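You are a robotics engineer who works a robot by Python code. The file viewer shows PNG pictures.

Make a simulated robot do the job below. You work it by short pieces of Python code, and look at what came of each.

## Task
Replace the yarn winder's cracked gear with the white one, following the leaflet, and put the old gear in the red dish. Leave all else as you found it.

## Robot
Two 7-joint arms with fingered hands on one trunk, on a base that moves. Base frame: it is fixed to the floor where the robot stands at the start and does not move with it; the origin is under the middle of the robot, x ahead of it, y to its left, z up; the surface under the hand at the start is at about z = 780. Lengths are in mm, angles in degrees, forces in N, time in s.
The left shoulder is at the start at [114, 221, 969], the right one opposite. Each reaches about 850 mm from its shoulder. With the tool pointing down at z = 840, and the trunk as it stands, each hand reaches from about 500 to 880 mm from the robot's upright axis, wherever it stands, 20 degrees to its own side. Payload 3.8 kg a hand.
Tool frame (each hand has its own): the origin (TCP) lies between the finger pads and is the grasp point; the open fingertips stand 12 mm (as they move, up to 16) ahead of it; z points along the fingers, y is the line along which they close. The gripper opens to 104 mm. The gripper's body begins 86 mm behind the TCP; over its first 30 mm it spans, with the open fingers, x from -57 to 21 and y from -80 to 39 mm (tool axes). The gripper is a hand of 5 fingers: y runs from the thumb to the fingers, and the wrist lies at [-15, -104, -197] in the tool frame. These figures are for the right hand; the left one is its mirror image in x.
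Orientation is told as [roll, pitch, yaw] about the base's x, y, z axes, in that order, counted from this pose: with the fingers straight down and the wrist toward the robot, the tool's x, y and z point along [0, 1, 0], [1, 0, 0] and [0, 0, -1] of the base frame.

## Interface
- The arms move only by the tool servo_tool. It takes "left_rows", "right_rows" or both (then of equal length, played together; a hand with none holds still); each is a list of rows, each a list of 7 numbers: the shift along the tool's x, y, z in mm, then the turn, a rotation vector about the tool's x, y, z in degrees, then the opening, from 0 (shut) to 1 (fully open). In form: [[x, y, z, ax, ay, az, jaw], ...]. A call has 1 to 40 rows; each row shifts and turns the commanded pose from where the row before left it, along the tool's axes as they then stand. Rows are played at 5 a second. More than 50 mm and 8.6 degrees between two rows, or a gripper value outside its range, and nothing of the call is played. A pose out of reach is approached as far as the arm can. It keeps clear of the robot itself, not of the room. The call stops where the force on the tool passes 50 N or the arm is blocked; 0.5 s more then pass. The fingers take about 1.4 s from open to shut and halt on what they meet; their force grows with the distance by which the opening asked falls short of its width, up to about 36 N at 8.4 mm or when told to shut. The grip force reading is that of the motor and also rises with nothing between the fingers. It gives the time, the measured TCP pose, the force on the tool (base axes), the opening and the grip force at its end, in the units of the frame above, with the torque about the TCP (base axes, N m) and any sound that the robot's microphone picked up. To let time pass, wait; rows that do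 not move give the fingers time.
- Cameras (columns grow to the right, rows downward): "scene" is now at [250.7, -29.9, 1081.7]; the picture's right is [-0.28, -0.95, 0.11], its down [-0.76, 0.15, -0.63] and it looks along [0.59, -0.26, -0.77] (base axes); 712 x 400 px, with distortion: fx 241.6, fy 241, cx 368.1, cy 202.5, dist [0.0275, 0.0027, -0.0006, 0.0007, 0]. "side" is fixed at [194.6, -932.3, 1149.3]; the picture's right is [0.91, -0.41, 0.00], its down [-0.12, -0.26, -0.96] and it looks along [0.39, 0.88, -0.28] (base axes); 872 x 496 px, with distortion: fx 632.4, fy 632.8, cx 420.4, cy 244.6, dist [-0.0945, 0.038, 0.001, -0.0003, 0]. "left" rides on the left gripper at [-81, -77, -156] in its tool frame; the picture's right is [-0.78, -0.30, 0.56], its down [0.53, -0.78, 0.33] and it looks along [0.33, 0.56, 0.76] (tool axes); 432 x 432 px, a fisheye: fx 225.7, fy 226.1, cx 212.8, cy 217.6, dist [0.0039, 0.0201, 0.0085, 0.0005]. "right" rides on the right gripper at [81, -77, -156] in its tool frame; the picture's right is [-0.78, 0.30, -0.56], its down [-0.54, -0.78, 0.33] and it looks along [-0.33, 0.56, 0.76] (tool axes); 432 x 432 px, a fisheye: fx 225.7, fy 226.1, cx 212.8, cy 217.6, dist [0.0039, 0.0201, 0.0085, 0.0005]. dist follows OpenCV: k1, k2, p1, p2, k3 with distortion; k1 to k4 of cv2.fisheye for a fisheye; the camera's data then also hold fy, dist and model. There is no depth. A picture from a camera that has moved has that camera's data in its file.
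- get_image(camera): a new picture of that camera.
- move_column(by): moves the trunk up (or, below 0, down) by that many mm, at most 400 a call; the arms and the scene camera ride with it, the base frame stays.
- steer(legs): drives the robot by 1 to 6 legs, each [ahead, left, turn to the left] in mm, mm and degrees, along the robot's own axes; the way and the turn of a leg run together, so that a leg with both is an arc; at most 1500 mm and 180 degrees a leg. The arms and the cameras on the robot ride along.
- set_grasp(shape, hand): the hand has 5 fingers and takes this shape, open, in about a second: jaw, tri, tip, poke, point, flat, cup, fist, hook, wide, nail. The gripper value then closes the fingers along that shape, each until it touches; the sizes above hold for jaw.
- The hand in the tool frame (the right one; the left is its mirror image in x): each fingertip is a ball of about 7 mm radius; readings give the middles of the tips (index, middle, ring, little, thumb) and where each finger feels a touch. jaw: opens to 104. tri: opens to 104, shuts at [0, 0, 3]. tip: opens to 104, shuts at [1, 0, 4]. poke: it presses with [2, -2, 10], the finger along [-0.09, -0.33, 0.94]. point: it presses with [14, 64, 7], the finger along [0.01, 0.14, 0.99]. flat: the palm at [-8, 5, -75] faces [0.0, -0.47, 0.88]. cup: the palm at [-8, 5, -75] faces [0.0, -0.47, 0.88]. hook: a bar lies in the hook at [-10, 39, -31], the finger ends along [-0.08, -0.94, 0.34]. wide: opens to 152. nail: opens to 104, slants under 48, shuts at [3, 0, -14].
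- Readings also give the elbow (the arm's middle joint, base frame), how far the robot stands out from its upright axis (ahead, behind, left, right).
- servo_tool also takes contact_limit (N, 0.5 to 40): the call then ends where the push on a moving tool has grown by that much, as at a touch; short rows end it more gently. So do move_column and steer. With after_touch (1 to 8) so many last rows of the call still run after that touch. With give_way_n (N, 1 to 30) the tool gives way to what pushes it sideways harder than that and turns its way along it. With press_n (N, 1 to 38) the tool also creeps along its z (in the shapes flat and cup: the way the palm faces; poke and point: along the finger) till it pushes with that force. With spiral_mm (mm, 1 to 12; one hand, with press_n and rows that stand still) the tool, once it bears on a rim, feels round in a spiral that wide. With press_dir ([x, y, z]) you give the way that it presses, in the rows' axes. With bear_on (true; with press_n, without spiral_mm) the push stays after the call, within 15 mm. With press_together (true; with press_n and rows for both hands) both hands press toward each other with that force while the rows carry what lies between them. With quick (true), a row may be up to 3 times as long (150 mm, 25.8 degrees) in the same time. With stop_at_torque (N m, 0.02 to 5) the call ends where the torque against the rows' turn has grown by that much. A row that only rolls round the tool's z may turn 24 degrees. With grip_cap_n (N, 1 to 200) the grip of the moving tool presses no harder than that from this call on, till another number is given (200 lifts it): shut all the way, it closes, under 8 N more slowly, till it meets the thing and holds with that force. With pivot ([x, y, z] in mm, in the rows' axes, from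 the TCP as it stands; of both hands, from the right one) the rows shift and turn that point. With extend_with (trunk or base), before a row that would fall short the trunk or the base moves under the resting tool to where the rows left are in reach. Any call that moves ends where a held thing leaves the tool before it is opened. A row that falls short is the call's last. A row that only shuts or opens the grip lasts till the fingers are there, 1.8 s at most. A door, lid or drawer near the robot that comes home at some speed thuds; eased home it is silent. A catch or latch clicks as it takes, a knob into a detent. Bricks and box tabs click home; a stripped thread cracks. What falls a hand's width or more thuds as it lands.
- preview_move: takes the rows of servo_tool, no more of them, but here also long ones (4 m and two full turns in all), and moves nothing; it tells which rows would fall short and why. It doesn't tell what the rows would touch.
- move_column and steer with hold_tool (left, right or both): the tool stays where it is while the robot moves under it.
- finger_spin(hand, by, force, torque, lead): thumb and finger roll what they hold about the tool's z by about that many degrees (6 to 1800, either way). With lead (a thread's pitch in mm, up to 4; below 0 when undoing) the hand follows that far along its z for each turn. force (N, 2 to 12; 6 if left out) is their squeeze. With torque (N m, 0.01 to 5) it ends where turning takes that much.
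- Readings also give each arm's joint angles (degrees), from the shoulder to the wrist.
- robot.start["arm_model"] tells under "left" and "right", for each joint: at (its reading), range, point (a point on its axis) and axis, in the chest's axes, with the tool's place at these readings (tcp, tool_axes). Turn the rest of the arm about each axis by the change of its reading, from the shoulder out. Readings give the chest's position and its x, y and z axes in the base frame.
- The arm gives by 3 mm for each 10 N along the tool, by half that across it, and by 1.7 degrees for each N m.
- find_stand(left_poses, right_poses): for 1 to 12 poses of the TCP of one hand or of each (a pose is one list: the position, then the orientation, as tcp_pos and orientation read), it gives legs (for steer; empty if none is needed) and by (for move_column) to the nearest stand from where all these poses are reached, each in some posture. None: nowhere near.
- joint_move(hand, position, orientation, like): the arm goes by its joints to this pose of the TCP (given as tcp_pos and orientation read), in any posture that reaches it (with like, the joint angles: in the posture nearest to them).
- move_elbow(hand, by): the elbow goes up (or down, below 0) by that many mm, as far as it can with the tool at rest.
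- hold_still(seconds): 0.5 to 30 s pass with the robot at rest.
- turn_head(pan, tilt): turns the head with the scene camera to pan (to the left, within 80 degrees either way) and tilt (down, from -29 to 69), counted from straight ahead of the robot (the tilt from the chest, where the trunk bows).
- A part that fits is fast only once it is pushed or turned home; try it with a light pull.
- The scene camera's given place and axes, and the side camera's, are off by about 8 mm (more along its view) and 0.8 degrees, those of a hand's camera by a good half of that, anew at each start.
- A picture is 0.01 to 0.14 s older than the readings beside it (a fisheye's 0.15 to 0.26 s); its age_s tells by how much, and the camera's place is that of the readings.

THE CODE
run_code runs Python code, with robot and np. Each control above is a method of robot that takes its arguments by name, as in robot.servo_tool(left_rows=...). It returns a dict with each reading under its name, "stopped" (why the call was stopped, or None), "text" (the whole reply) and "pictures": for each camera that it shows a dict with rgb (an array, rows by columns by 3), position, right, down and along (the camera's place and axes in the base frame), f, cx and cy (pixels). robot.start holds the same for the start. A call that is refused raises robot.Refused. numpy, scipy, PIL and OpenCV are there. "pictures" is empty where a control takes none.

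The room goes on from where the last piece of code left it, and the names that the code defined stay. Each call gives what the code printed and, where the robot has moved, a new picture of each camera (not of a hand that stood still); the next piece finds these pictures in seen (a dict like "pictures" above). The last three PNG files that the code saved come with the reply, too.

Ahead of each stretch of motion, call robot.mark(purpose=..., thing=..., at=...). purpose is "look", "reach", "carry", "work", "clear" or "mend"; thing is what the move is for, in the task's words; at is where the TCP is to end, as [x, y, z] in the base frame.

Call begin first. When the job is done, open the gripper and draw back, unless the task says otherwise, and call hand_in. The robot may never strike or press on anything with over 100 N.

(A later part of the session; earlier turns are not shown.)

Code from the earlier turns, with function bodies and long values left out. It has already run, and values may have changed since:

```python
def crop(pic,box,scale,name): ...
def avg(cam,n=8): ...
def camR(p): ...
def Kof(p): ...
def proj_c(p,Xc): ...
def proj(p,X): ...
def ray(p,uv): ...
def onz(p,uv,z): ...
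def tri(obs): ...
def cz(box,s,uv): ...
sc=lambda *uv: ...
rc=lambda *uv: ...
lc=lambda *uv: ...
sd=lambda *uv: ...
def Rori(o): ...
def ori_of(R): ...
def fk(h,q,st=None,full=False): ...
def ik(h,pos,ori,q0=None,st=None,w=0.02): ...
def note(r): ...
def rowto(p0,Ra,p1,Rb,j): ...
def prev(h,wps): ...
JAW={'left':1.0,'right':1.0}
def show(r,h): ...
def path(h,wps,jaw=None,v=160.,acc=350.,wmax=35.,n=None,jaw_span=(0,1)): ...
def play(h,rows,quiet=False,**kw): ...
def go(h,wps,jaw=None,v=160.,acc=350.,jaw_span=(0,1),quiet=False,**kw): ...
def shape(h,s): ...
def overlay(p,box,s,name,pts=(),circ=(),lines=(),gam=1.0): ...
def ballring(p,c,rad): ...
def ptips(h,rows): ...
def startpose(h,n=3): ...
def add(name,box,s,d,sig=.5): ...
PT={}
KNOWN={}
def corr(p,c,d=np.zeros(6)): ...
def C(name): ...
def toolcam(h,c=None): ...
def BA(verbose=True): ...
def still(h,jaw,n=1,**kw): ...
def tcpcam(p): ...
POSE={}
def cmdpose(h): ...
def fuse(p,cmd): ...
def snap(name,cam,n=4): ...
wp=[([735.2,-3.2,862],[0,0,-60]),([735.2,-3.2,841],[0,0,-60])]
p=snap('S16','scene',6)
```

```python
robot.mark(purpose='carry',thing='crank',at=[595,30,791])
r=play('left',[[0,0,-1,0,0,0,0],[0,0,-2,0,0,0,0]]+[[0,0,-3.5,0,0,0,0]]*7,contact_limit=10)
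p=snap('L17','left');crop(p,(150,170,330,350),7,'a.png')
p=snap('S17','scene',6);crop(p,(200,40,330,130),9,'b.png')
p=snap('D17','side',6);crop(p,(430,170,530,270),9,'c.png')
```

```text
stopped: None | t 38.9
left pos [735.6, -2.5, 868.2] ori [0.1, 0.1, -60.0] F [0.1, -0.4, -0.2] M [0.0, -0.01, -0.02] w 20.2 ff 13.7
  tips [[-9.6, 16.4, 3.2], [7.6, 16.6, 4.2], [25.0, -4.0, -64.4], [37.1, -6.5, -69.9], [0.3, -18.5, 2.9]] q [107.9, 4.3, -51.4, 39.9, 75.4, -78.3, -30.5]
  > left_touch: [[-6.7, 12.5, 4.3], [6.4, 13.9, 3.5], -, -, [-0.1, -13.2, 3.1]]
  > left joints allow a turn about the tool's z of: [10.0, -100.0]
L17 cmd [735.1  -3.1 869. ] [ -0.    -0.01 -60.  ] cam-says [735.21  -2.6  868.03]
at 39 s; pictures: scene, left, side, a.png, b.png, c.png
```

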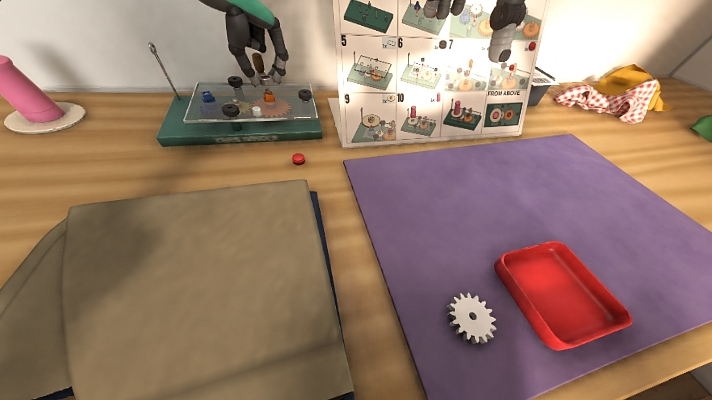

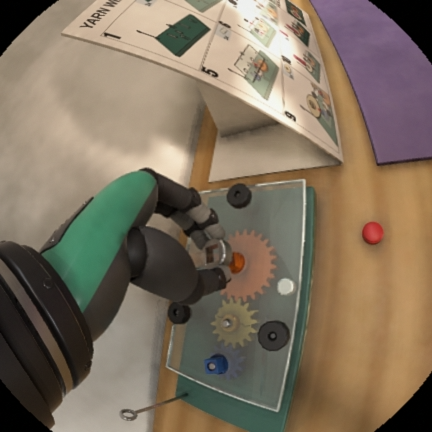

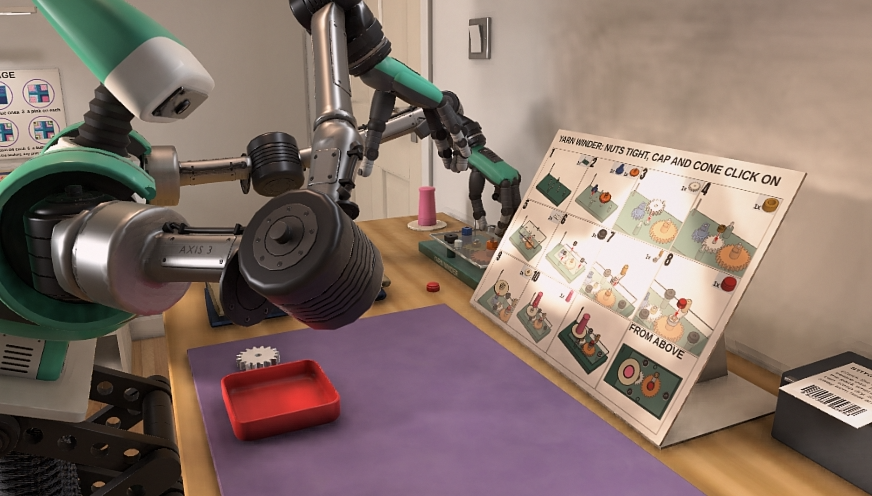

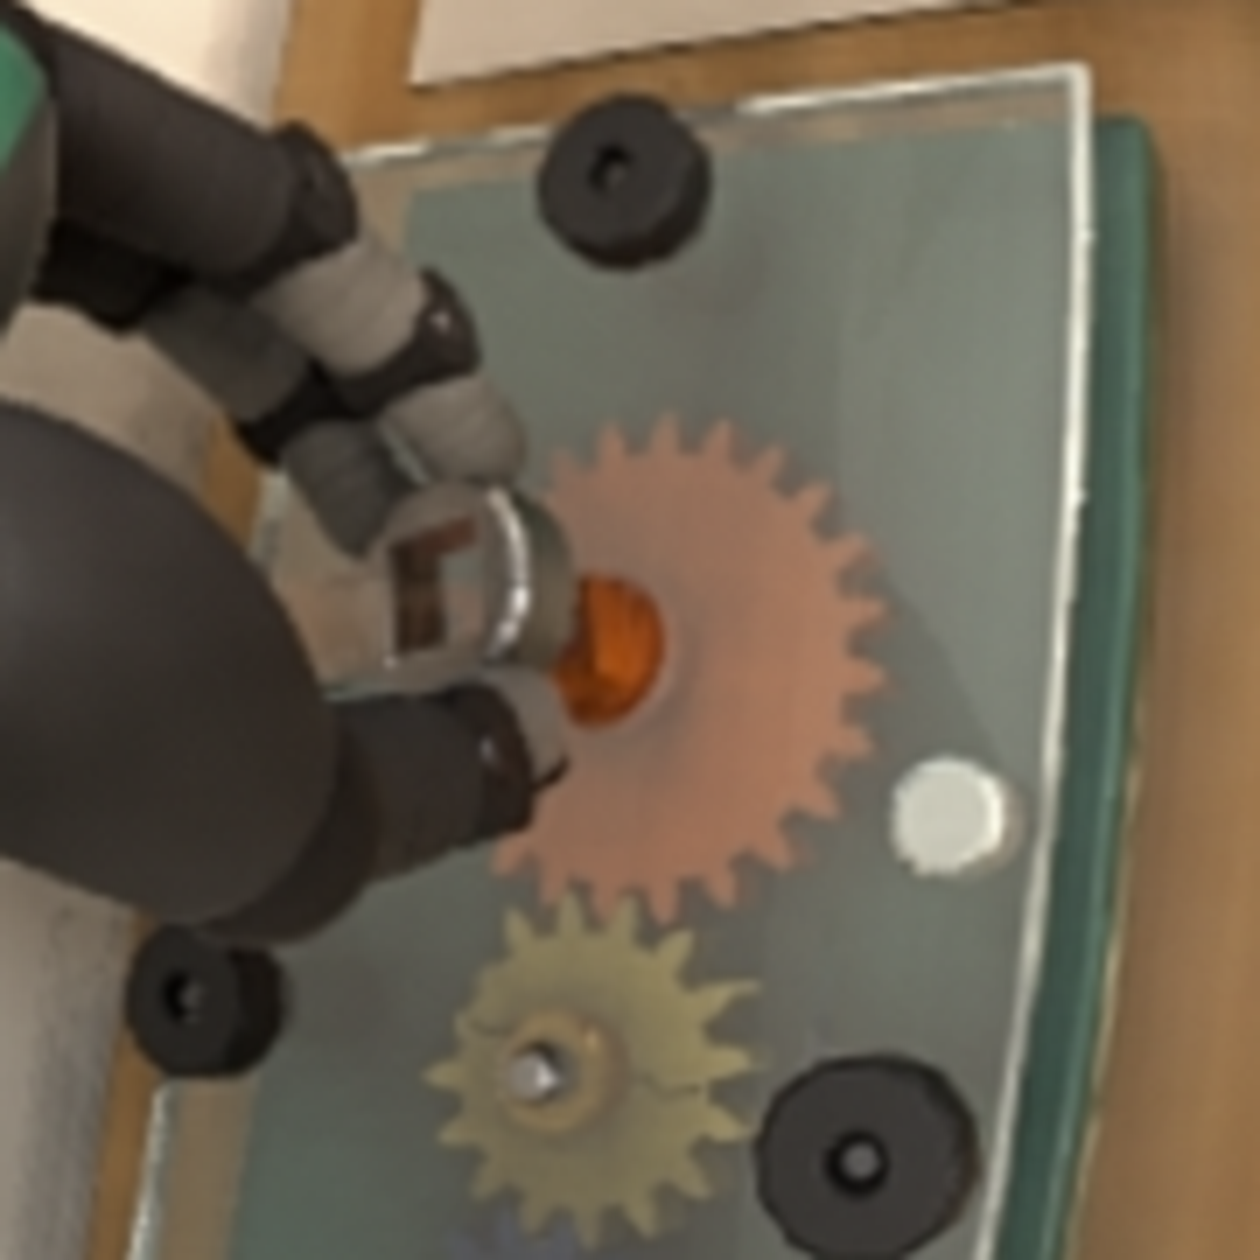

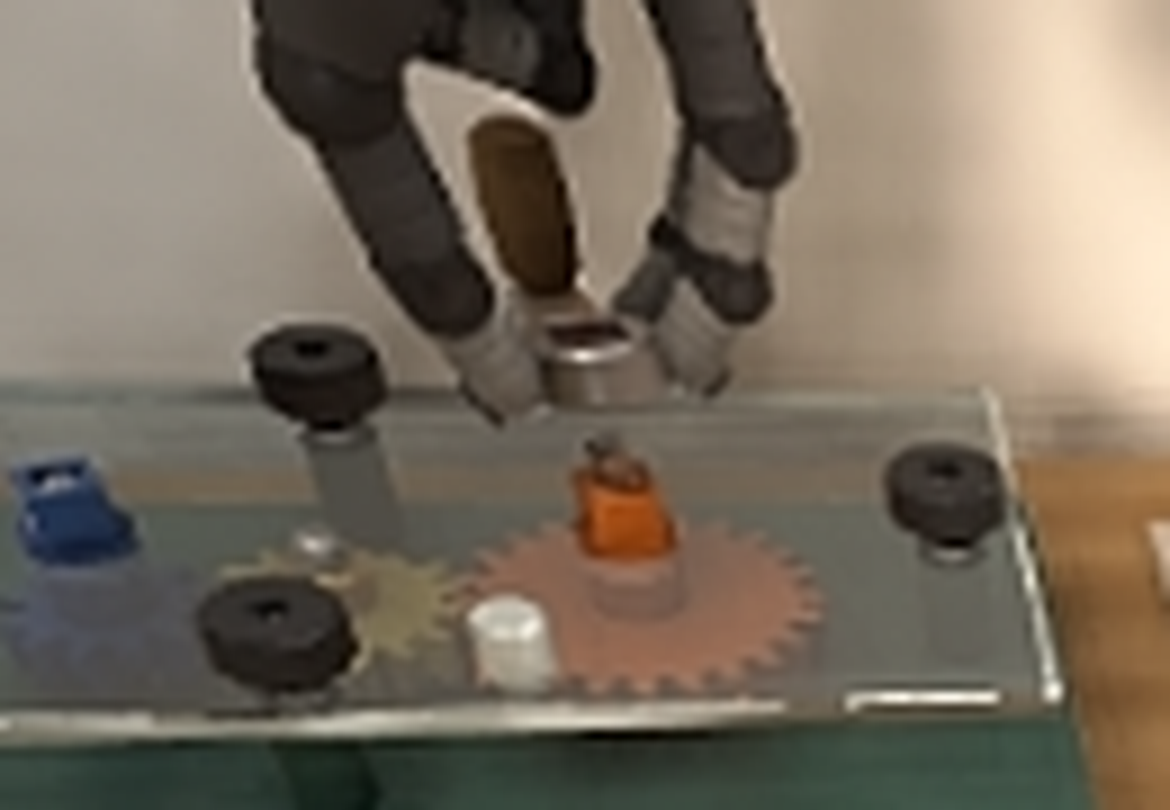

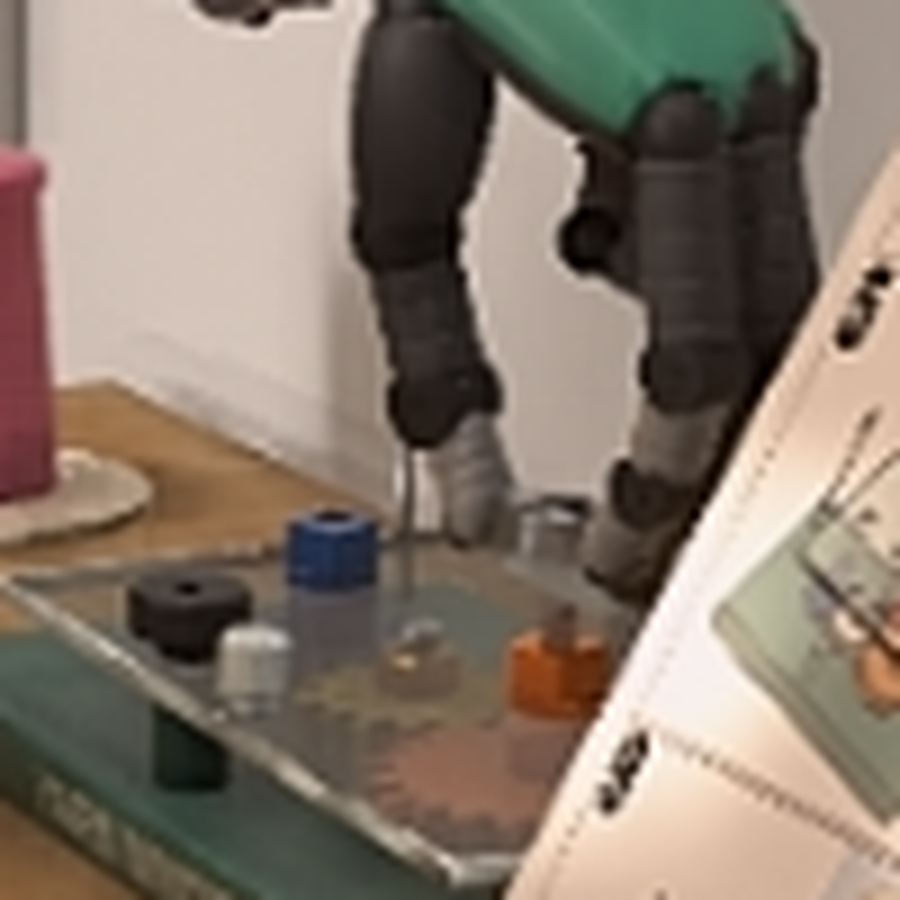

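```python
r=go('left',[([680,8,870],[0,0,-60]),([615,22,858],[0,0,-60]),([592,28,825],[0,0,-60]),([590,28,800],[0,0,-60])],v=140,quiet=True)
r=play('left',[[0,0,2,0,0,0,0]]*2+[[0,0,1.2,0,0,0,0]]*7,contact_limit=2.5)
p=snap('L18','left');POSE['crankpark']=p['cmd'];crop(p,(130,170,310,350),6,'a.png')
p=snap('S18','scene',6);crop(p,(200,100,330,190),9,'b.png')
p=snap('D18','side',6);crop(p,(370,220,480,310),9,'c.png')
```

```text
stopped: stopped in row 7 (left hand): the force on the tool changed by as much as was asked; the commanded pose now lies on the row's line, as far along as the tool got | t 43.0
left pos [590.9, 26.8, 792.5] ori [0.1, 0.2, -60.0] F [0.5, -0.3, -0.9] M [0.01, -0.01, -0.01] w 20.3 ff 13.9
  tips [[-9.6, 16.4, 3.2], [9.1, 17.3, 3.6], [25.0, -4.0, -64.4], [37.1, -6.5, -69.9], [-1.1, -18.2, 3.2]] q [85.9, 33.2, -54.2, 99.2, 73.4, -76.0, -4.5]
  > left_touch: [[-7.2, 12.6, 4.0], [7.0, 11.9, 3.8], -, -, [-2.3, -12.6, 3.0]]
  > left joints allow a turn about the tool's z of: [110.0, -190.0]
  > stopped in row 7 (left hand): the force on the tool changed by as much as was asked; the commanded pose now lies on the row's line, as far along as the tool got
L18 cmd [590.  28. 793.] [  0.   0. -60.] cam-says [590.55  28.09 792.37]
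at 43 s; pictures: scene, left, side, a.png, b.png, c.png
```

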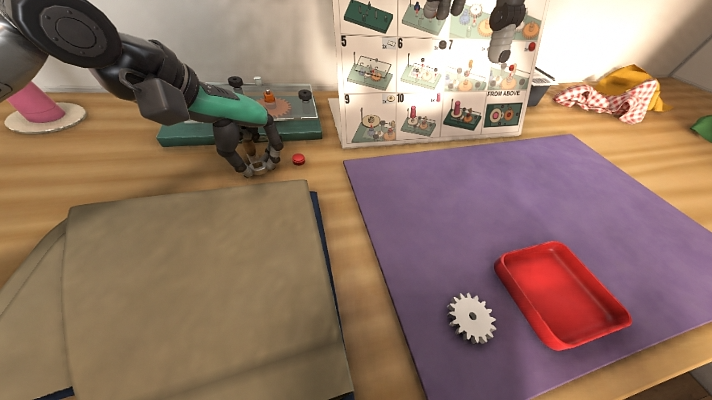

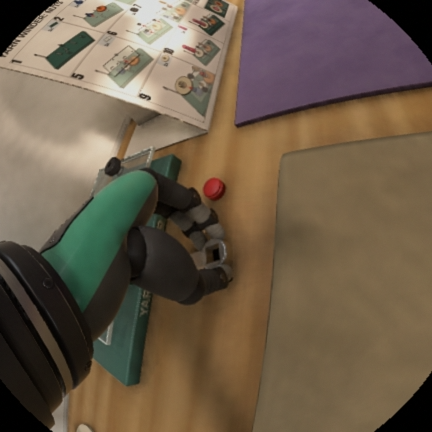

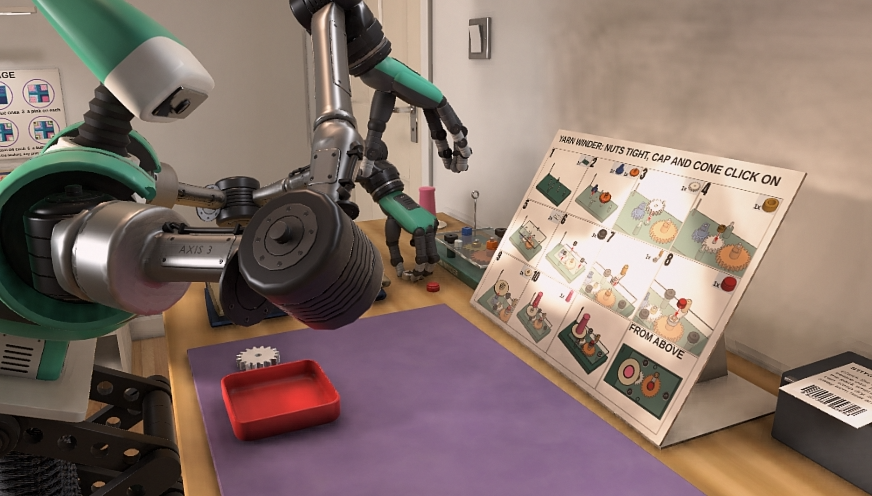

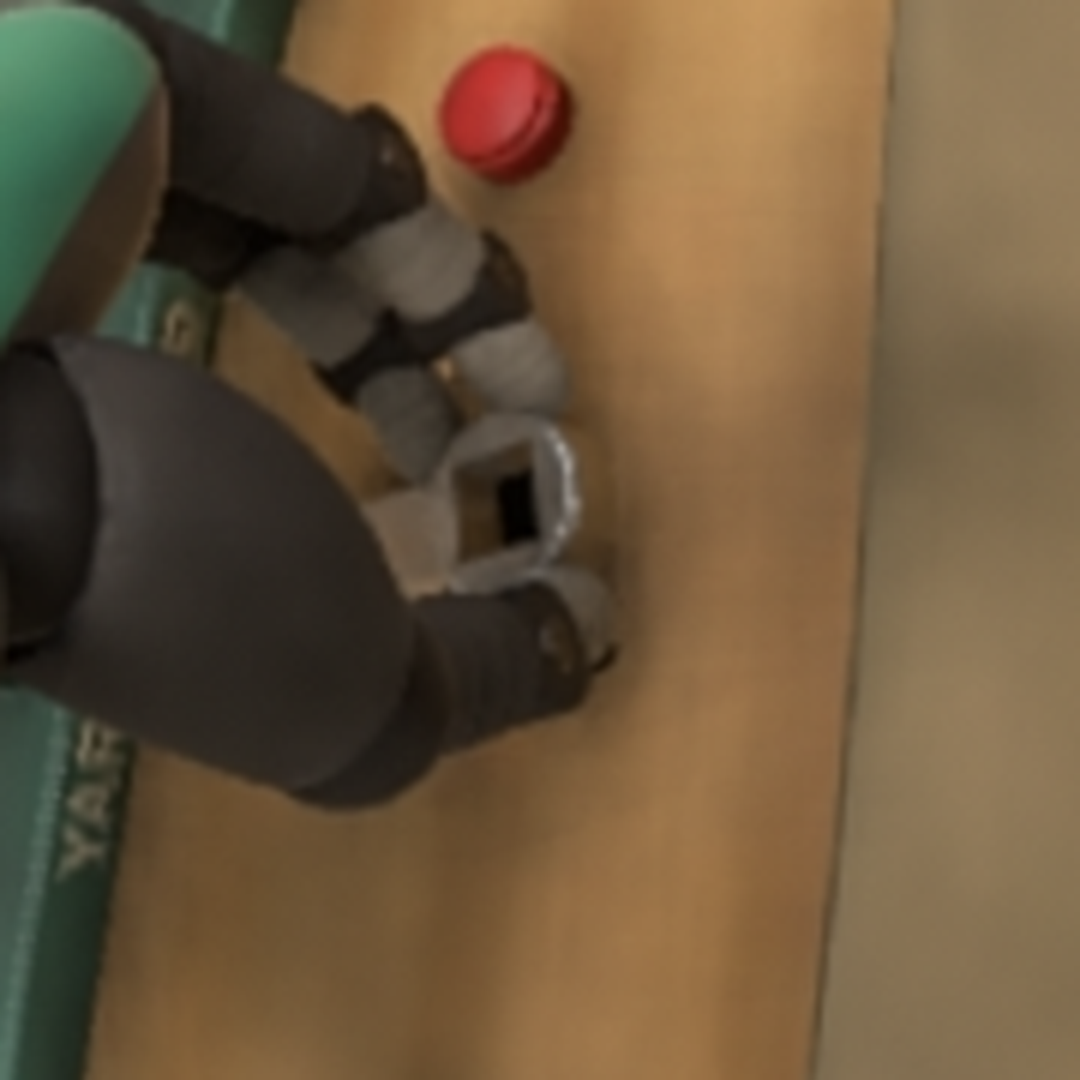

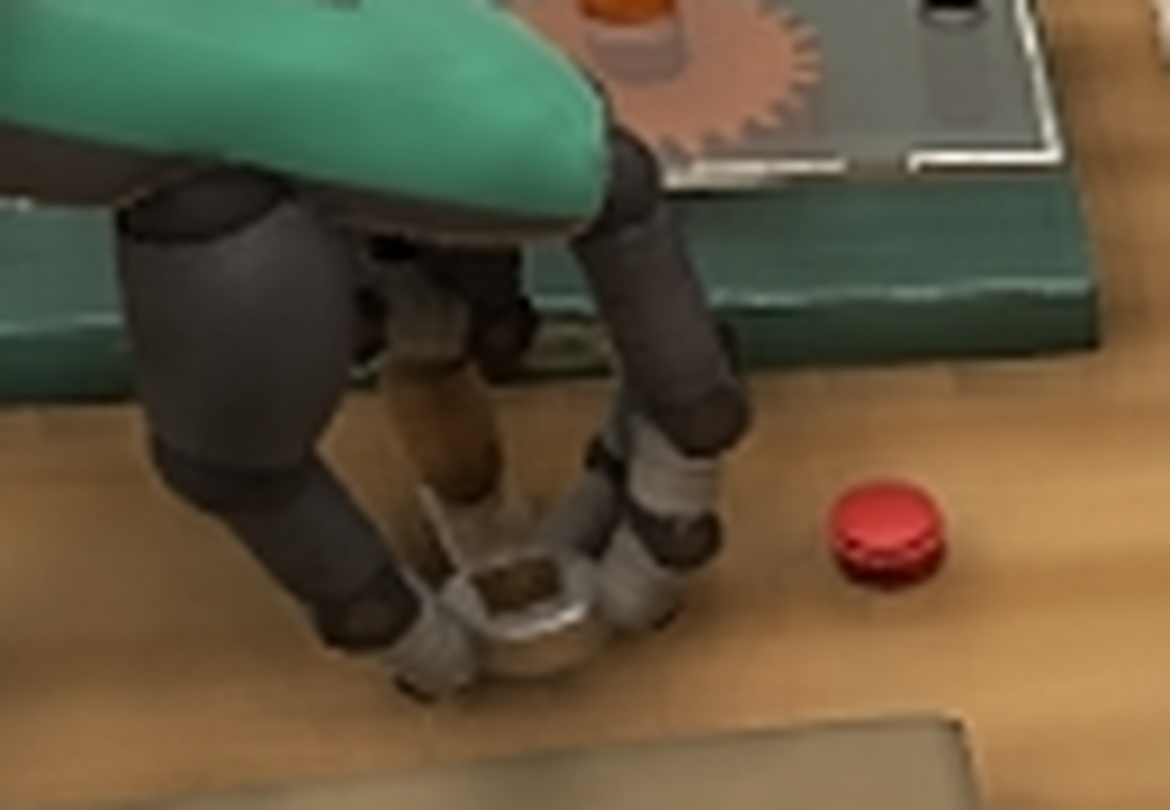

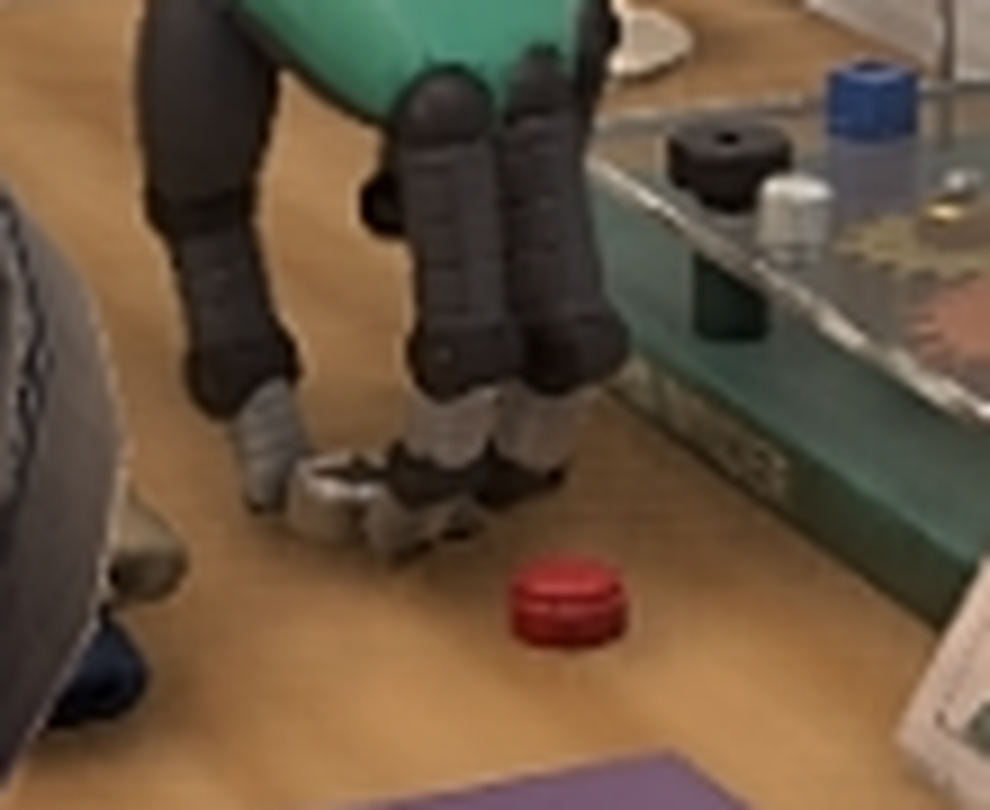

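```python
robot.mark(purpose='clear',thing='crank',at=[590,28,830])
r=play('left',[[0,0,0,0,0,0,0.26],[0,0,-0.5,0,0,0,0.37],[0,0,0,0,0,0,0.37]],quiet=True)
p=snap('L19','left');crop(p,(150,190,280,320),7,'c.png')
robot.mark(purpose='reach',thing='front nut',at=[686,58,842])
r=go('left',[([590,28,830],[0,0,-58]),([620,40,870],[0,0,-45]),([686,58,880],[0,0,-25])],jaw=0.6,v=150,jaw_span=(.4,1),quiet=True)
shape('left','tip')
p=snap('L20','left');crop(p,(130,130,400,400),5,'a.png')
p=snap('S20','scene',6);crop(p,(170,40,330,190),8,'b.png')
```

```text
L19 cmd [590.  28. 793.] [ -0.    -0.01 -60.  ] cam-says [590.23  28.28 792.56]
stopped: None | t 48.0
left pos [686.9, 58.0, 880.3] ori [0.2, 0.2, -24.9] F [-0.1, -0.4, -0.4] M [0.0, 0.02, -0.04] w 90.8 ff 0.0
  tips [[0.5, 57.5, 2.6], [9.7, -3.9, -41.6], [24.3, -6.4, -55.9], [37.5, -9.1, -61.0], [0.0, -58.5, 2.6]] q [100.1, 24.5, -54.5, 81.9, 58.6, -84.2, 21.9]
L20 cmd [686.    57.95 880.  ] [ -0.01  -0.01 -24.99] cam-says [686.79  57.19 880.07]
at 58 s; pictures: scene, left, side, c.png, a.png, b.png
```

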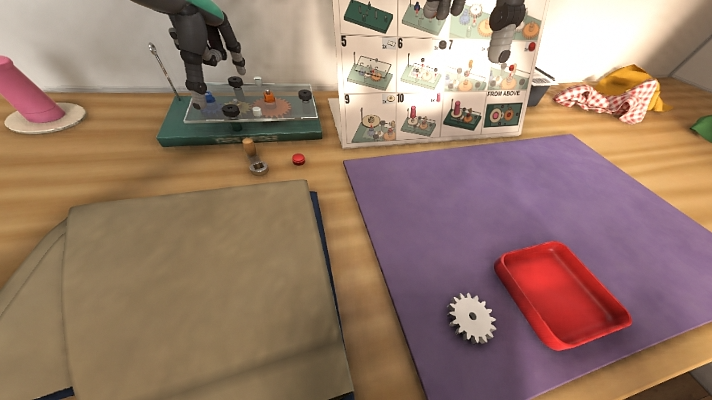

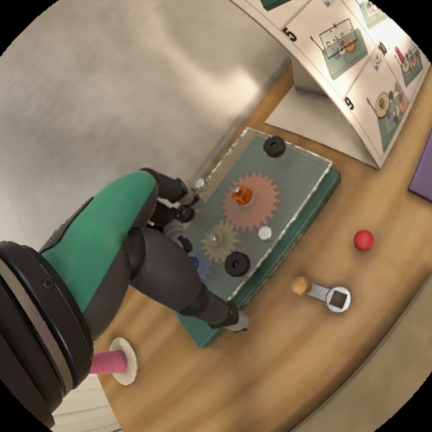

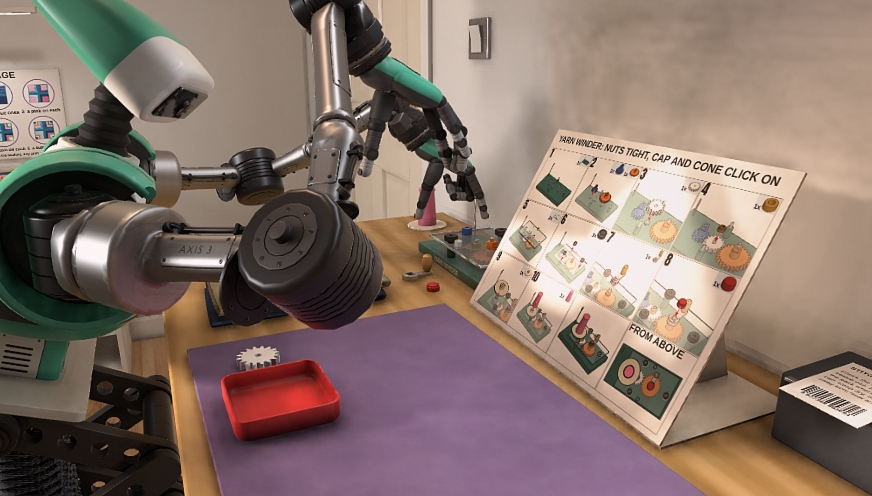

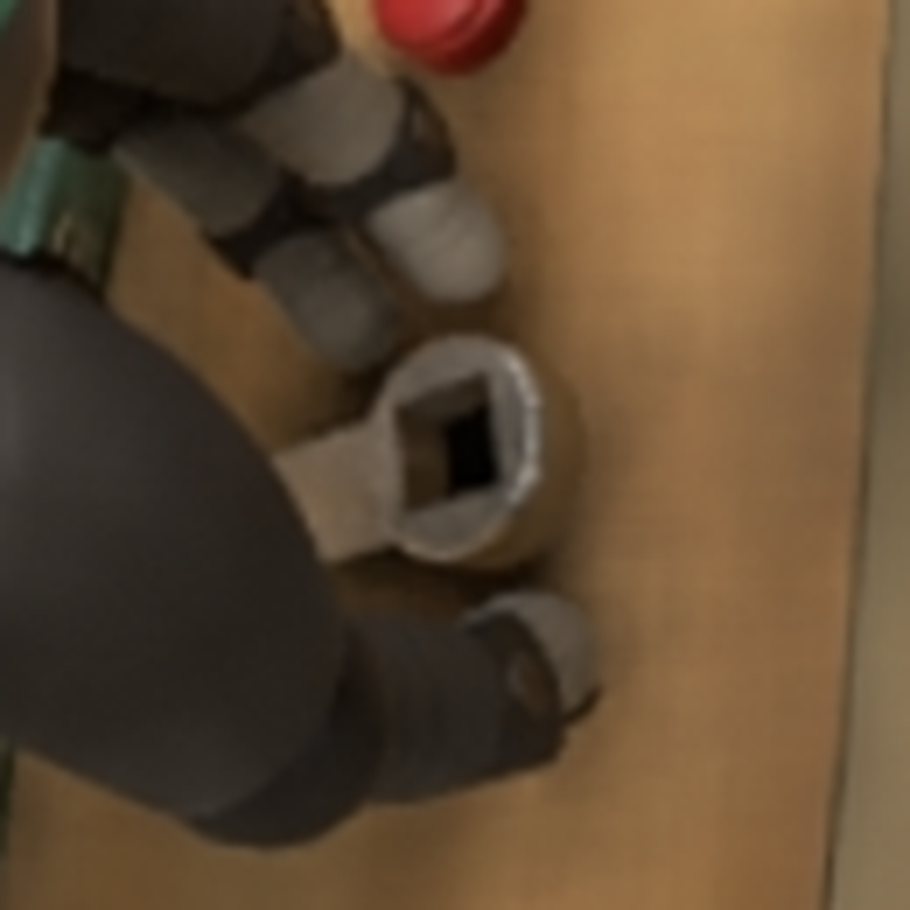

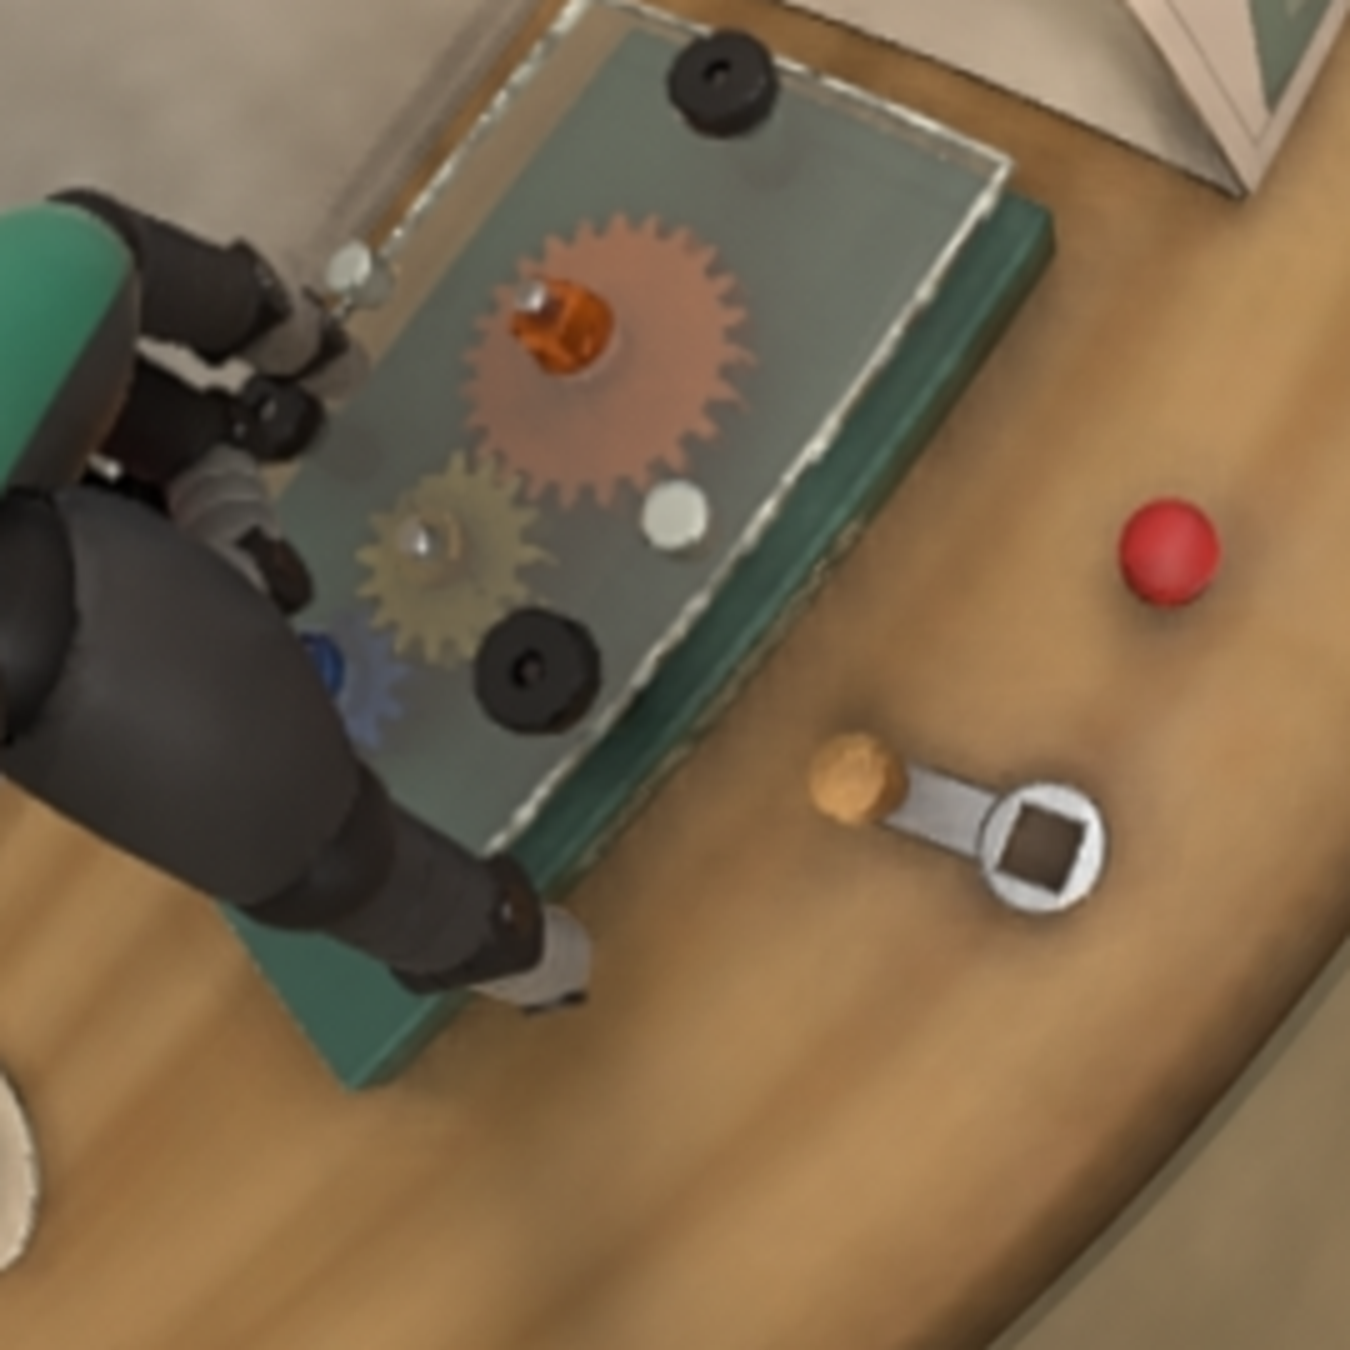

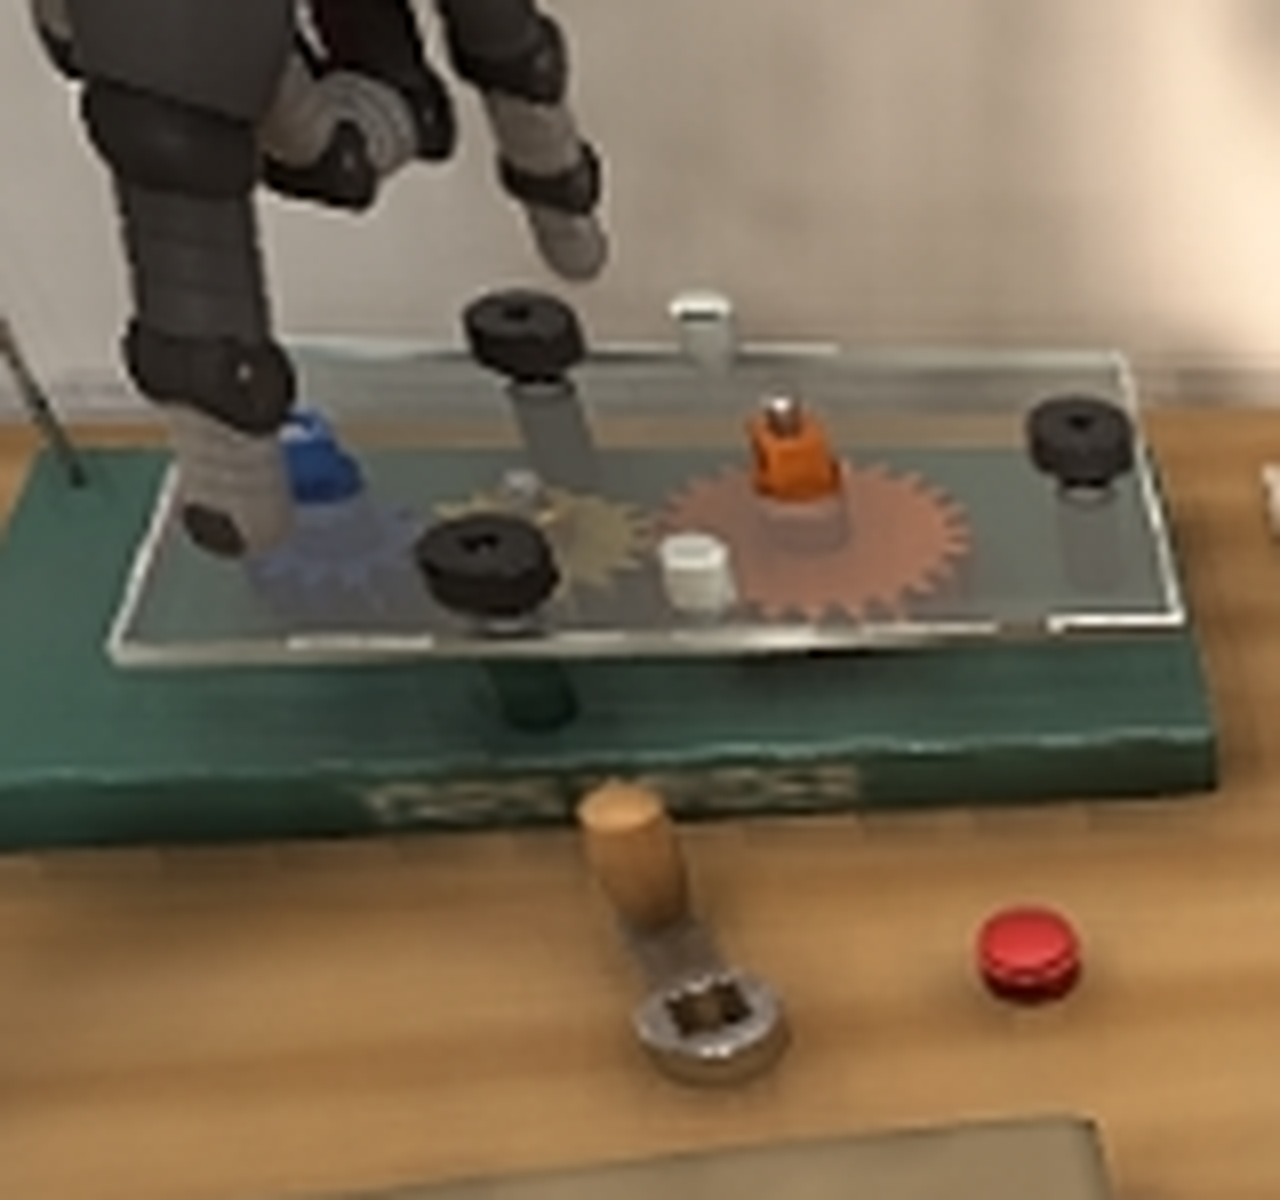

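```python
add('L20',(130,130),5,dict(nutF=(527,667),nutR=(717,72),knobF=(674,514),knobB=(348,264),covFR=(1008,162),baseFL=(354,1087,.8),leafBL=(1250,196),pinI=(420,541),pinO=(533,298)))
add('L14',(150,170),7,dict(nutF=(851,1163),nutR=(694,205),knobF=(962,853),covFR=(1153,150),covBR=(417,163),stand=(498,78),pinI=(558,1055),pinO=(584,641)))
add('L15',(150,170),7,dict(nutF=(778,1183),nutR=(523,89),nutB=(63,986),knobF=(880,795),stand=(343,28),pinI=(437,1075),pinO=(420,580)))
add('S20',(170,40),8,dict(nutF=(480,541),nutB=(518,313),nutR=(1081,421),knobF=(693,552),knobB=(699,306),pinO=(782,404),pinI=(521,483)))
KNOWN['cap']=(np.array([735.3,-3.2,850]),[.8,.8,50]);KNOWN['pinO']=(np.array([735.3,-2.9,846]),[.8,.8,50]);KNOWN['conetop']=(np.array([739.6,98.8,917]),[1,1,50])
BA()
r=go('left',[([*PT['nutF'][:2],842],[0,0,-25])],jaw=0.33,v=55,jaw_span=(0,.7))
p=snap('L21','left');crop(p,(150,170,330,350),7,'a.png')
```

```text
cost 42.78165559756169 n 256
left [-0.02  5.06  0.68 -0.08  0.33 -0.26]
right [ 2.43  3.61 -1.44 -0.39  0.1   0.2 ]
scene [ 1.04 -1.24  8.04  0.52 -0.08 -0.17]
side [-3.03  2.04  0.25  0.07 -0.34  0.6 ]
0left [-0.11  0.2   0.03  0.01  0.    0.01] rms 0.32
0right [-0.07 -0.09  0.03 -0.    0.   -0.01] rms 0.41
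0scene [-0.05  0.07 -0.08  0.01  0.    0.01] rms 0.46
0side [-0.03  0.01 -0.02  0.    0.01  0.  ] rms 0.46
L1 [-0.35 -0.11  0.03 -0.01  0.02 -0.02] rms 0.34
L14 [-0.16 -0.14  0.1  -0.02  0.01 -0.01] rms 0.29
L15 [ 0.95  0.02  0.03  0.01 -0.02 -0.  ] rms 0.29
L2 [ 0.25 -0.33 -0.4  -0.    0.01  0.02] rms 0.49
L20 [ 0.1   0.06 -0.01  0.02 -0.02 -0.01] rms 0.4
L3 [ 0.41 -0.21  0.21 -0.01 -0.04 -0.02] rms 0.32
L8 [-1.04  0.96 -0.22  0.01  0.05  0.04] rms 0.45
S20 [ 0.08 -0.04  0.09 -0.01 -0.01 -0.01] rms 0.23
S8 [-0.01 -0.05 -0.02 -0.    0.    0.01] rms 0.32
baseFL [672.58 175.63 799.07] [1.05 0.84 1.59]
baseFR [664.15 -89.48 798.52] [1.09 0.95 1.83]
cap [735.21  -2.93 849.66] [0.59 0.48 1.2 ]
conetop [738.85  98.54 917.03] [0.72 0.52 1.2 ]
covBL [805.43 124.29 826.54] [2.31 1.35 2.28]
covBR [799.69 -87.4  826.97] [1.06 0.79 1.28]
covFL [674.33 127.46 827.07] [0.77 0.61 1.25]
covFR [667.91 -83.41 827.16] [0.7  0.69 1.23]
handle [774.28  -3.71 864.32] [1.16 0.68 1.62]
knobB [794.25  14.04 841.36] [0.94 0.58 1.22]
knobF [679.57  17.32 841.33] [0.6  0.45 1.2 ]
leafBL [ 628.28 -124.14  783.33] [0.8  1.01 1.54]
leafBR [ 617.06 -542.63  782.62] [2.69 3.11 2.51]
leafTL [ 777.72 -129.07 1042.74] [2.97 1.8  1.79]
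matTL [ 588.68 -116.37  784.33] [0.87 0.98 1.46]
nutB [789.13  54.93 841.32] [0.9  0.55 1.19]
nutF [685.58  58.05 841.25] [0.61 0.45 1.17]
nutR [733.75 -70.08 841.22] [0.73 0.59 1.17]
pinBlue [739.23  98.22 838.85] [1.37 0.95 1.84]
pinI [737.06  56.29 826.76] [1.03 0.57 1.58]
pinO [735.83  -3.13 845.66] [0.74 0.47 1.35]
stand [ 819.66 -128.62  783.38] [1.49 1.23 1.77]
white [ 290.72 -198.55  798.65] [1.63 2.07 2.56]
tip left [-1.15 -0.66]
tip left [ 0.11 -1.12]
tip left [-1.01  2.66]
tip left [1.11 0.39]
tip left [-0.52  0.24]
stopped: None | t 64.1
left pos [686.4, 58.6, 840.7] ori [0.2, 0.2, -24.9] F [0.1, -0.2, -0.3] M [0.0, 0.04, 0.0] w 36.8 ff 8.4
  tips [[-0.3, 23.1, 4.3], [8.8, -3.3, -47.3], [24.9, -6.8, -55.3], [36.6, -7.3, -61.7], [0.0, -27.2, 3.3]] q [96.8, 26.5, -56.7, 84.3, 57.4, -80.5, 23.2]
  > left joints allow a turn about the tool's z of: [80.0, -110.0]
L21 cmd [685.55  58.2  843.  ] [ -0.    -0.01 -25.  ] cam-says [687.08  57.88 841.79]
at 64 s; pictures: scene, left, side, a.png
```

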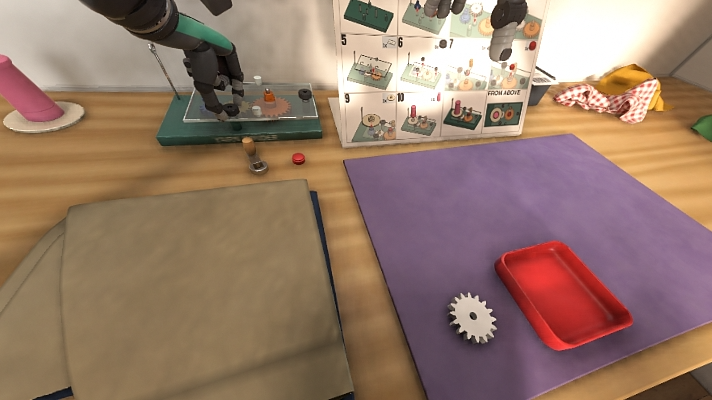

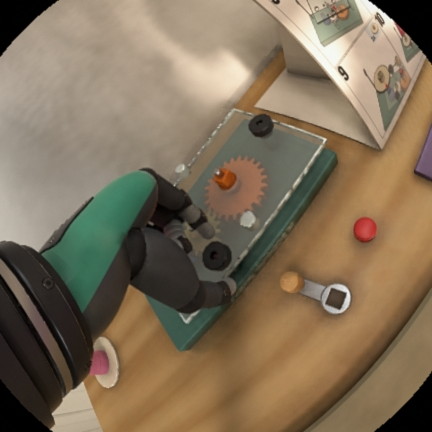

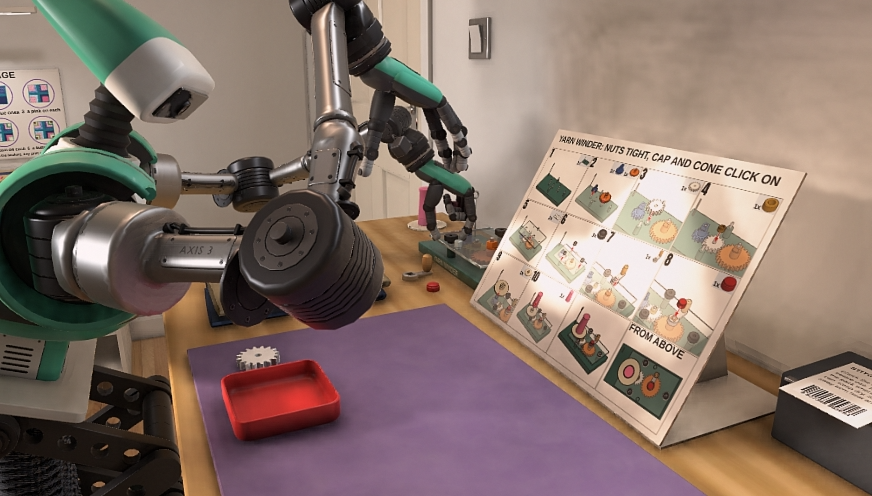

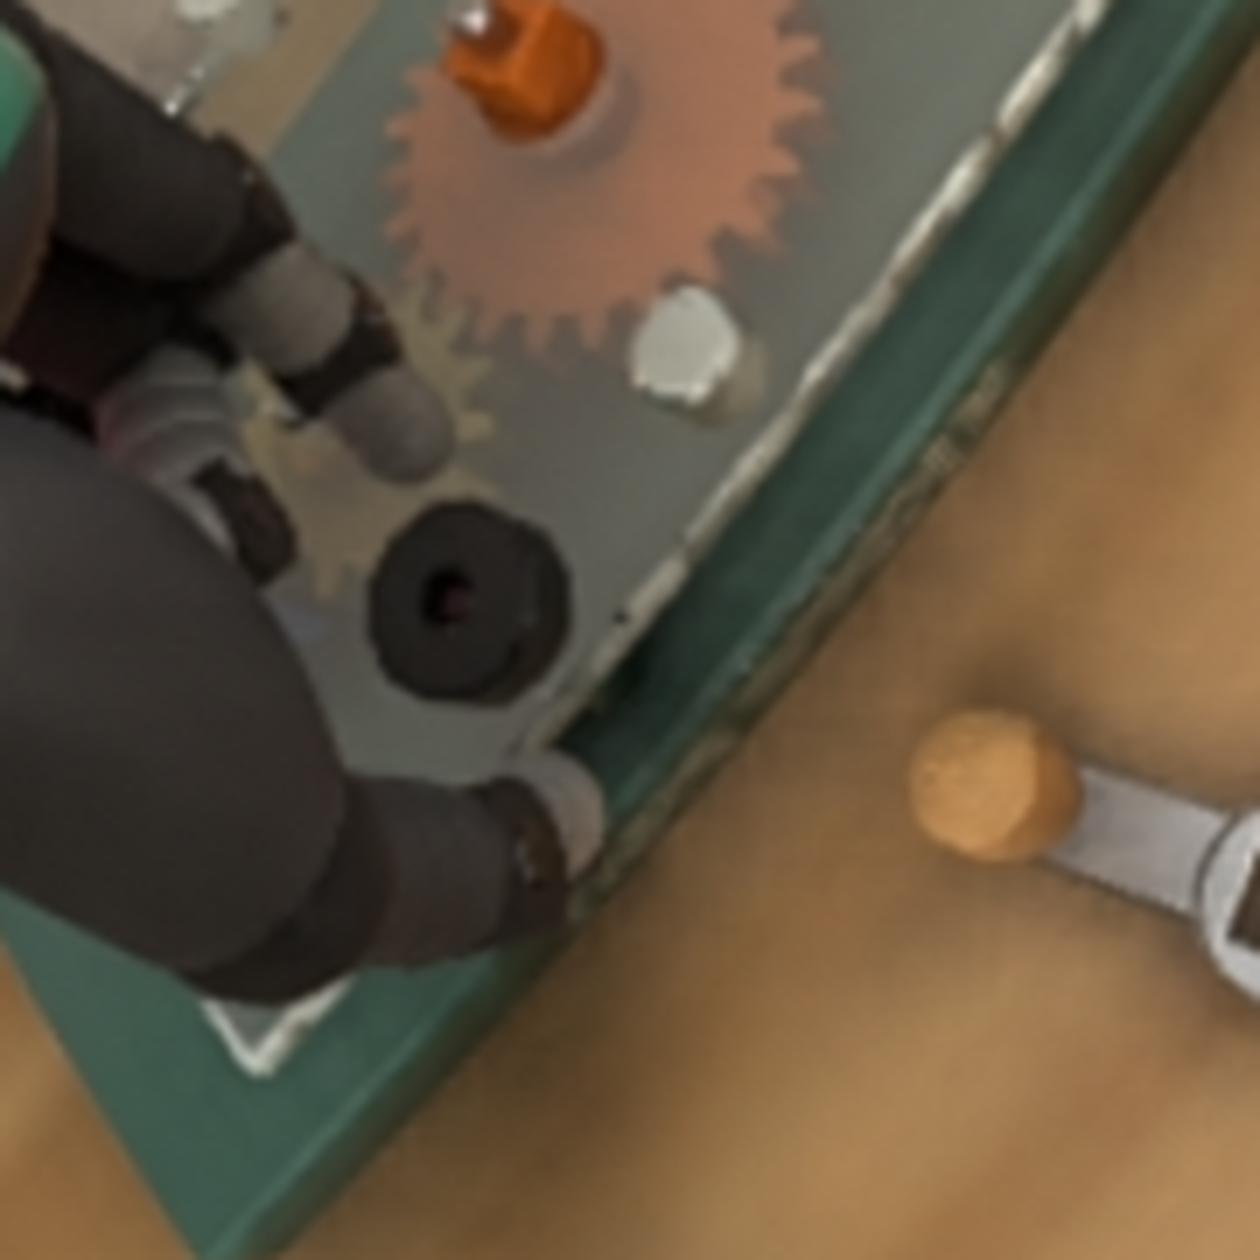

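```python
def intool(h,box,s,uv,z): return onz(toolcam(h),cz(box,s,uv),z)
print(intool('left',(150,170),7,(447,597),0.3))
robot.mark(purpose='work',thing='front nut',at=[686,58,845])
r=robot.finger_spin(hand='left',by=-540,force=8,lead=-1.5);note(r);show(r,'left')
JAW['left']=r['left_gripper_width']/104
p=snap('L22','left');crop(p,(150,170,330,350),7,'a.png')
p=snap('D22','side',6);crop(p,(420,190,510,270),10,'c.png')
```

```text
[-0.2  -0.67  0.3 ]
stopped: None | t 133.4
left pos [686.0, 59.8, 843.9] ori [-0.2, -0.1, 65.1] F [-0.1, 0.5, -0.7] M [0.0, 0.0, 0.03] w 36.7 ff 0.0
  tips [[0.3, 25.1, 4.5], [8.2, -3.4, -47.3], [23.9, -8.3, -54.9], [36.6, -7.3, -61.7], [0.9, -25.7, 2.7]] q [114.9, 3.6, -80.5, 56.3, 51.1, -114.3, 107.0]
  > left_mean force: [0.11, 0.0, -0.04]
  > right_mean force: [0.07, -0.11, -0.11]
  > fingers rolled: -450.0
  > strokes: 8
L22 cmd [685.45  59.9  845.  ] [-0.2  -0.18 65.44] cam-says [685.92  58.93 844.66]
at 133 s; pictures: scene, left, side, a.png, c.png
```

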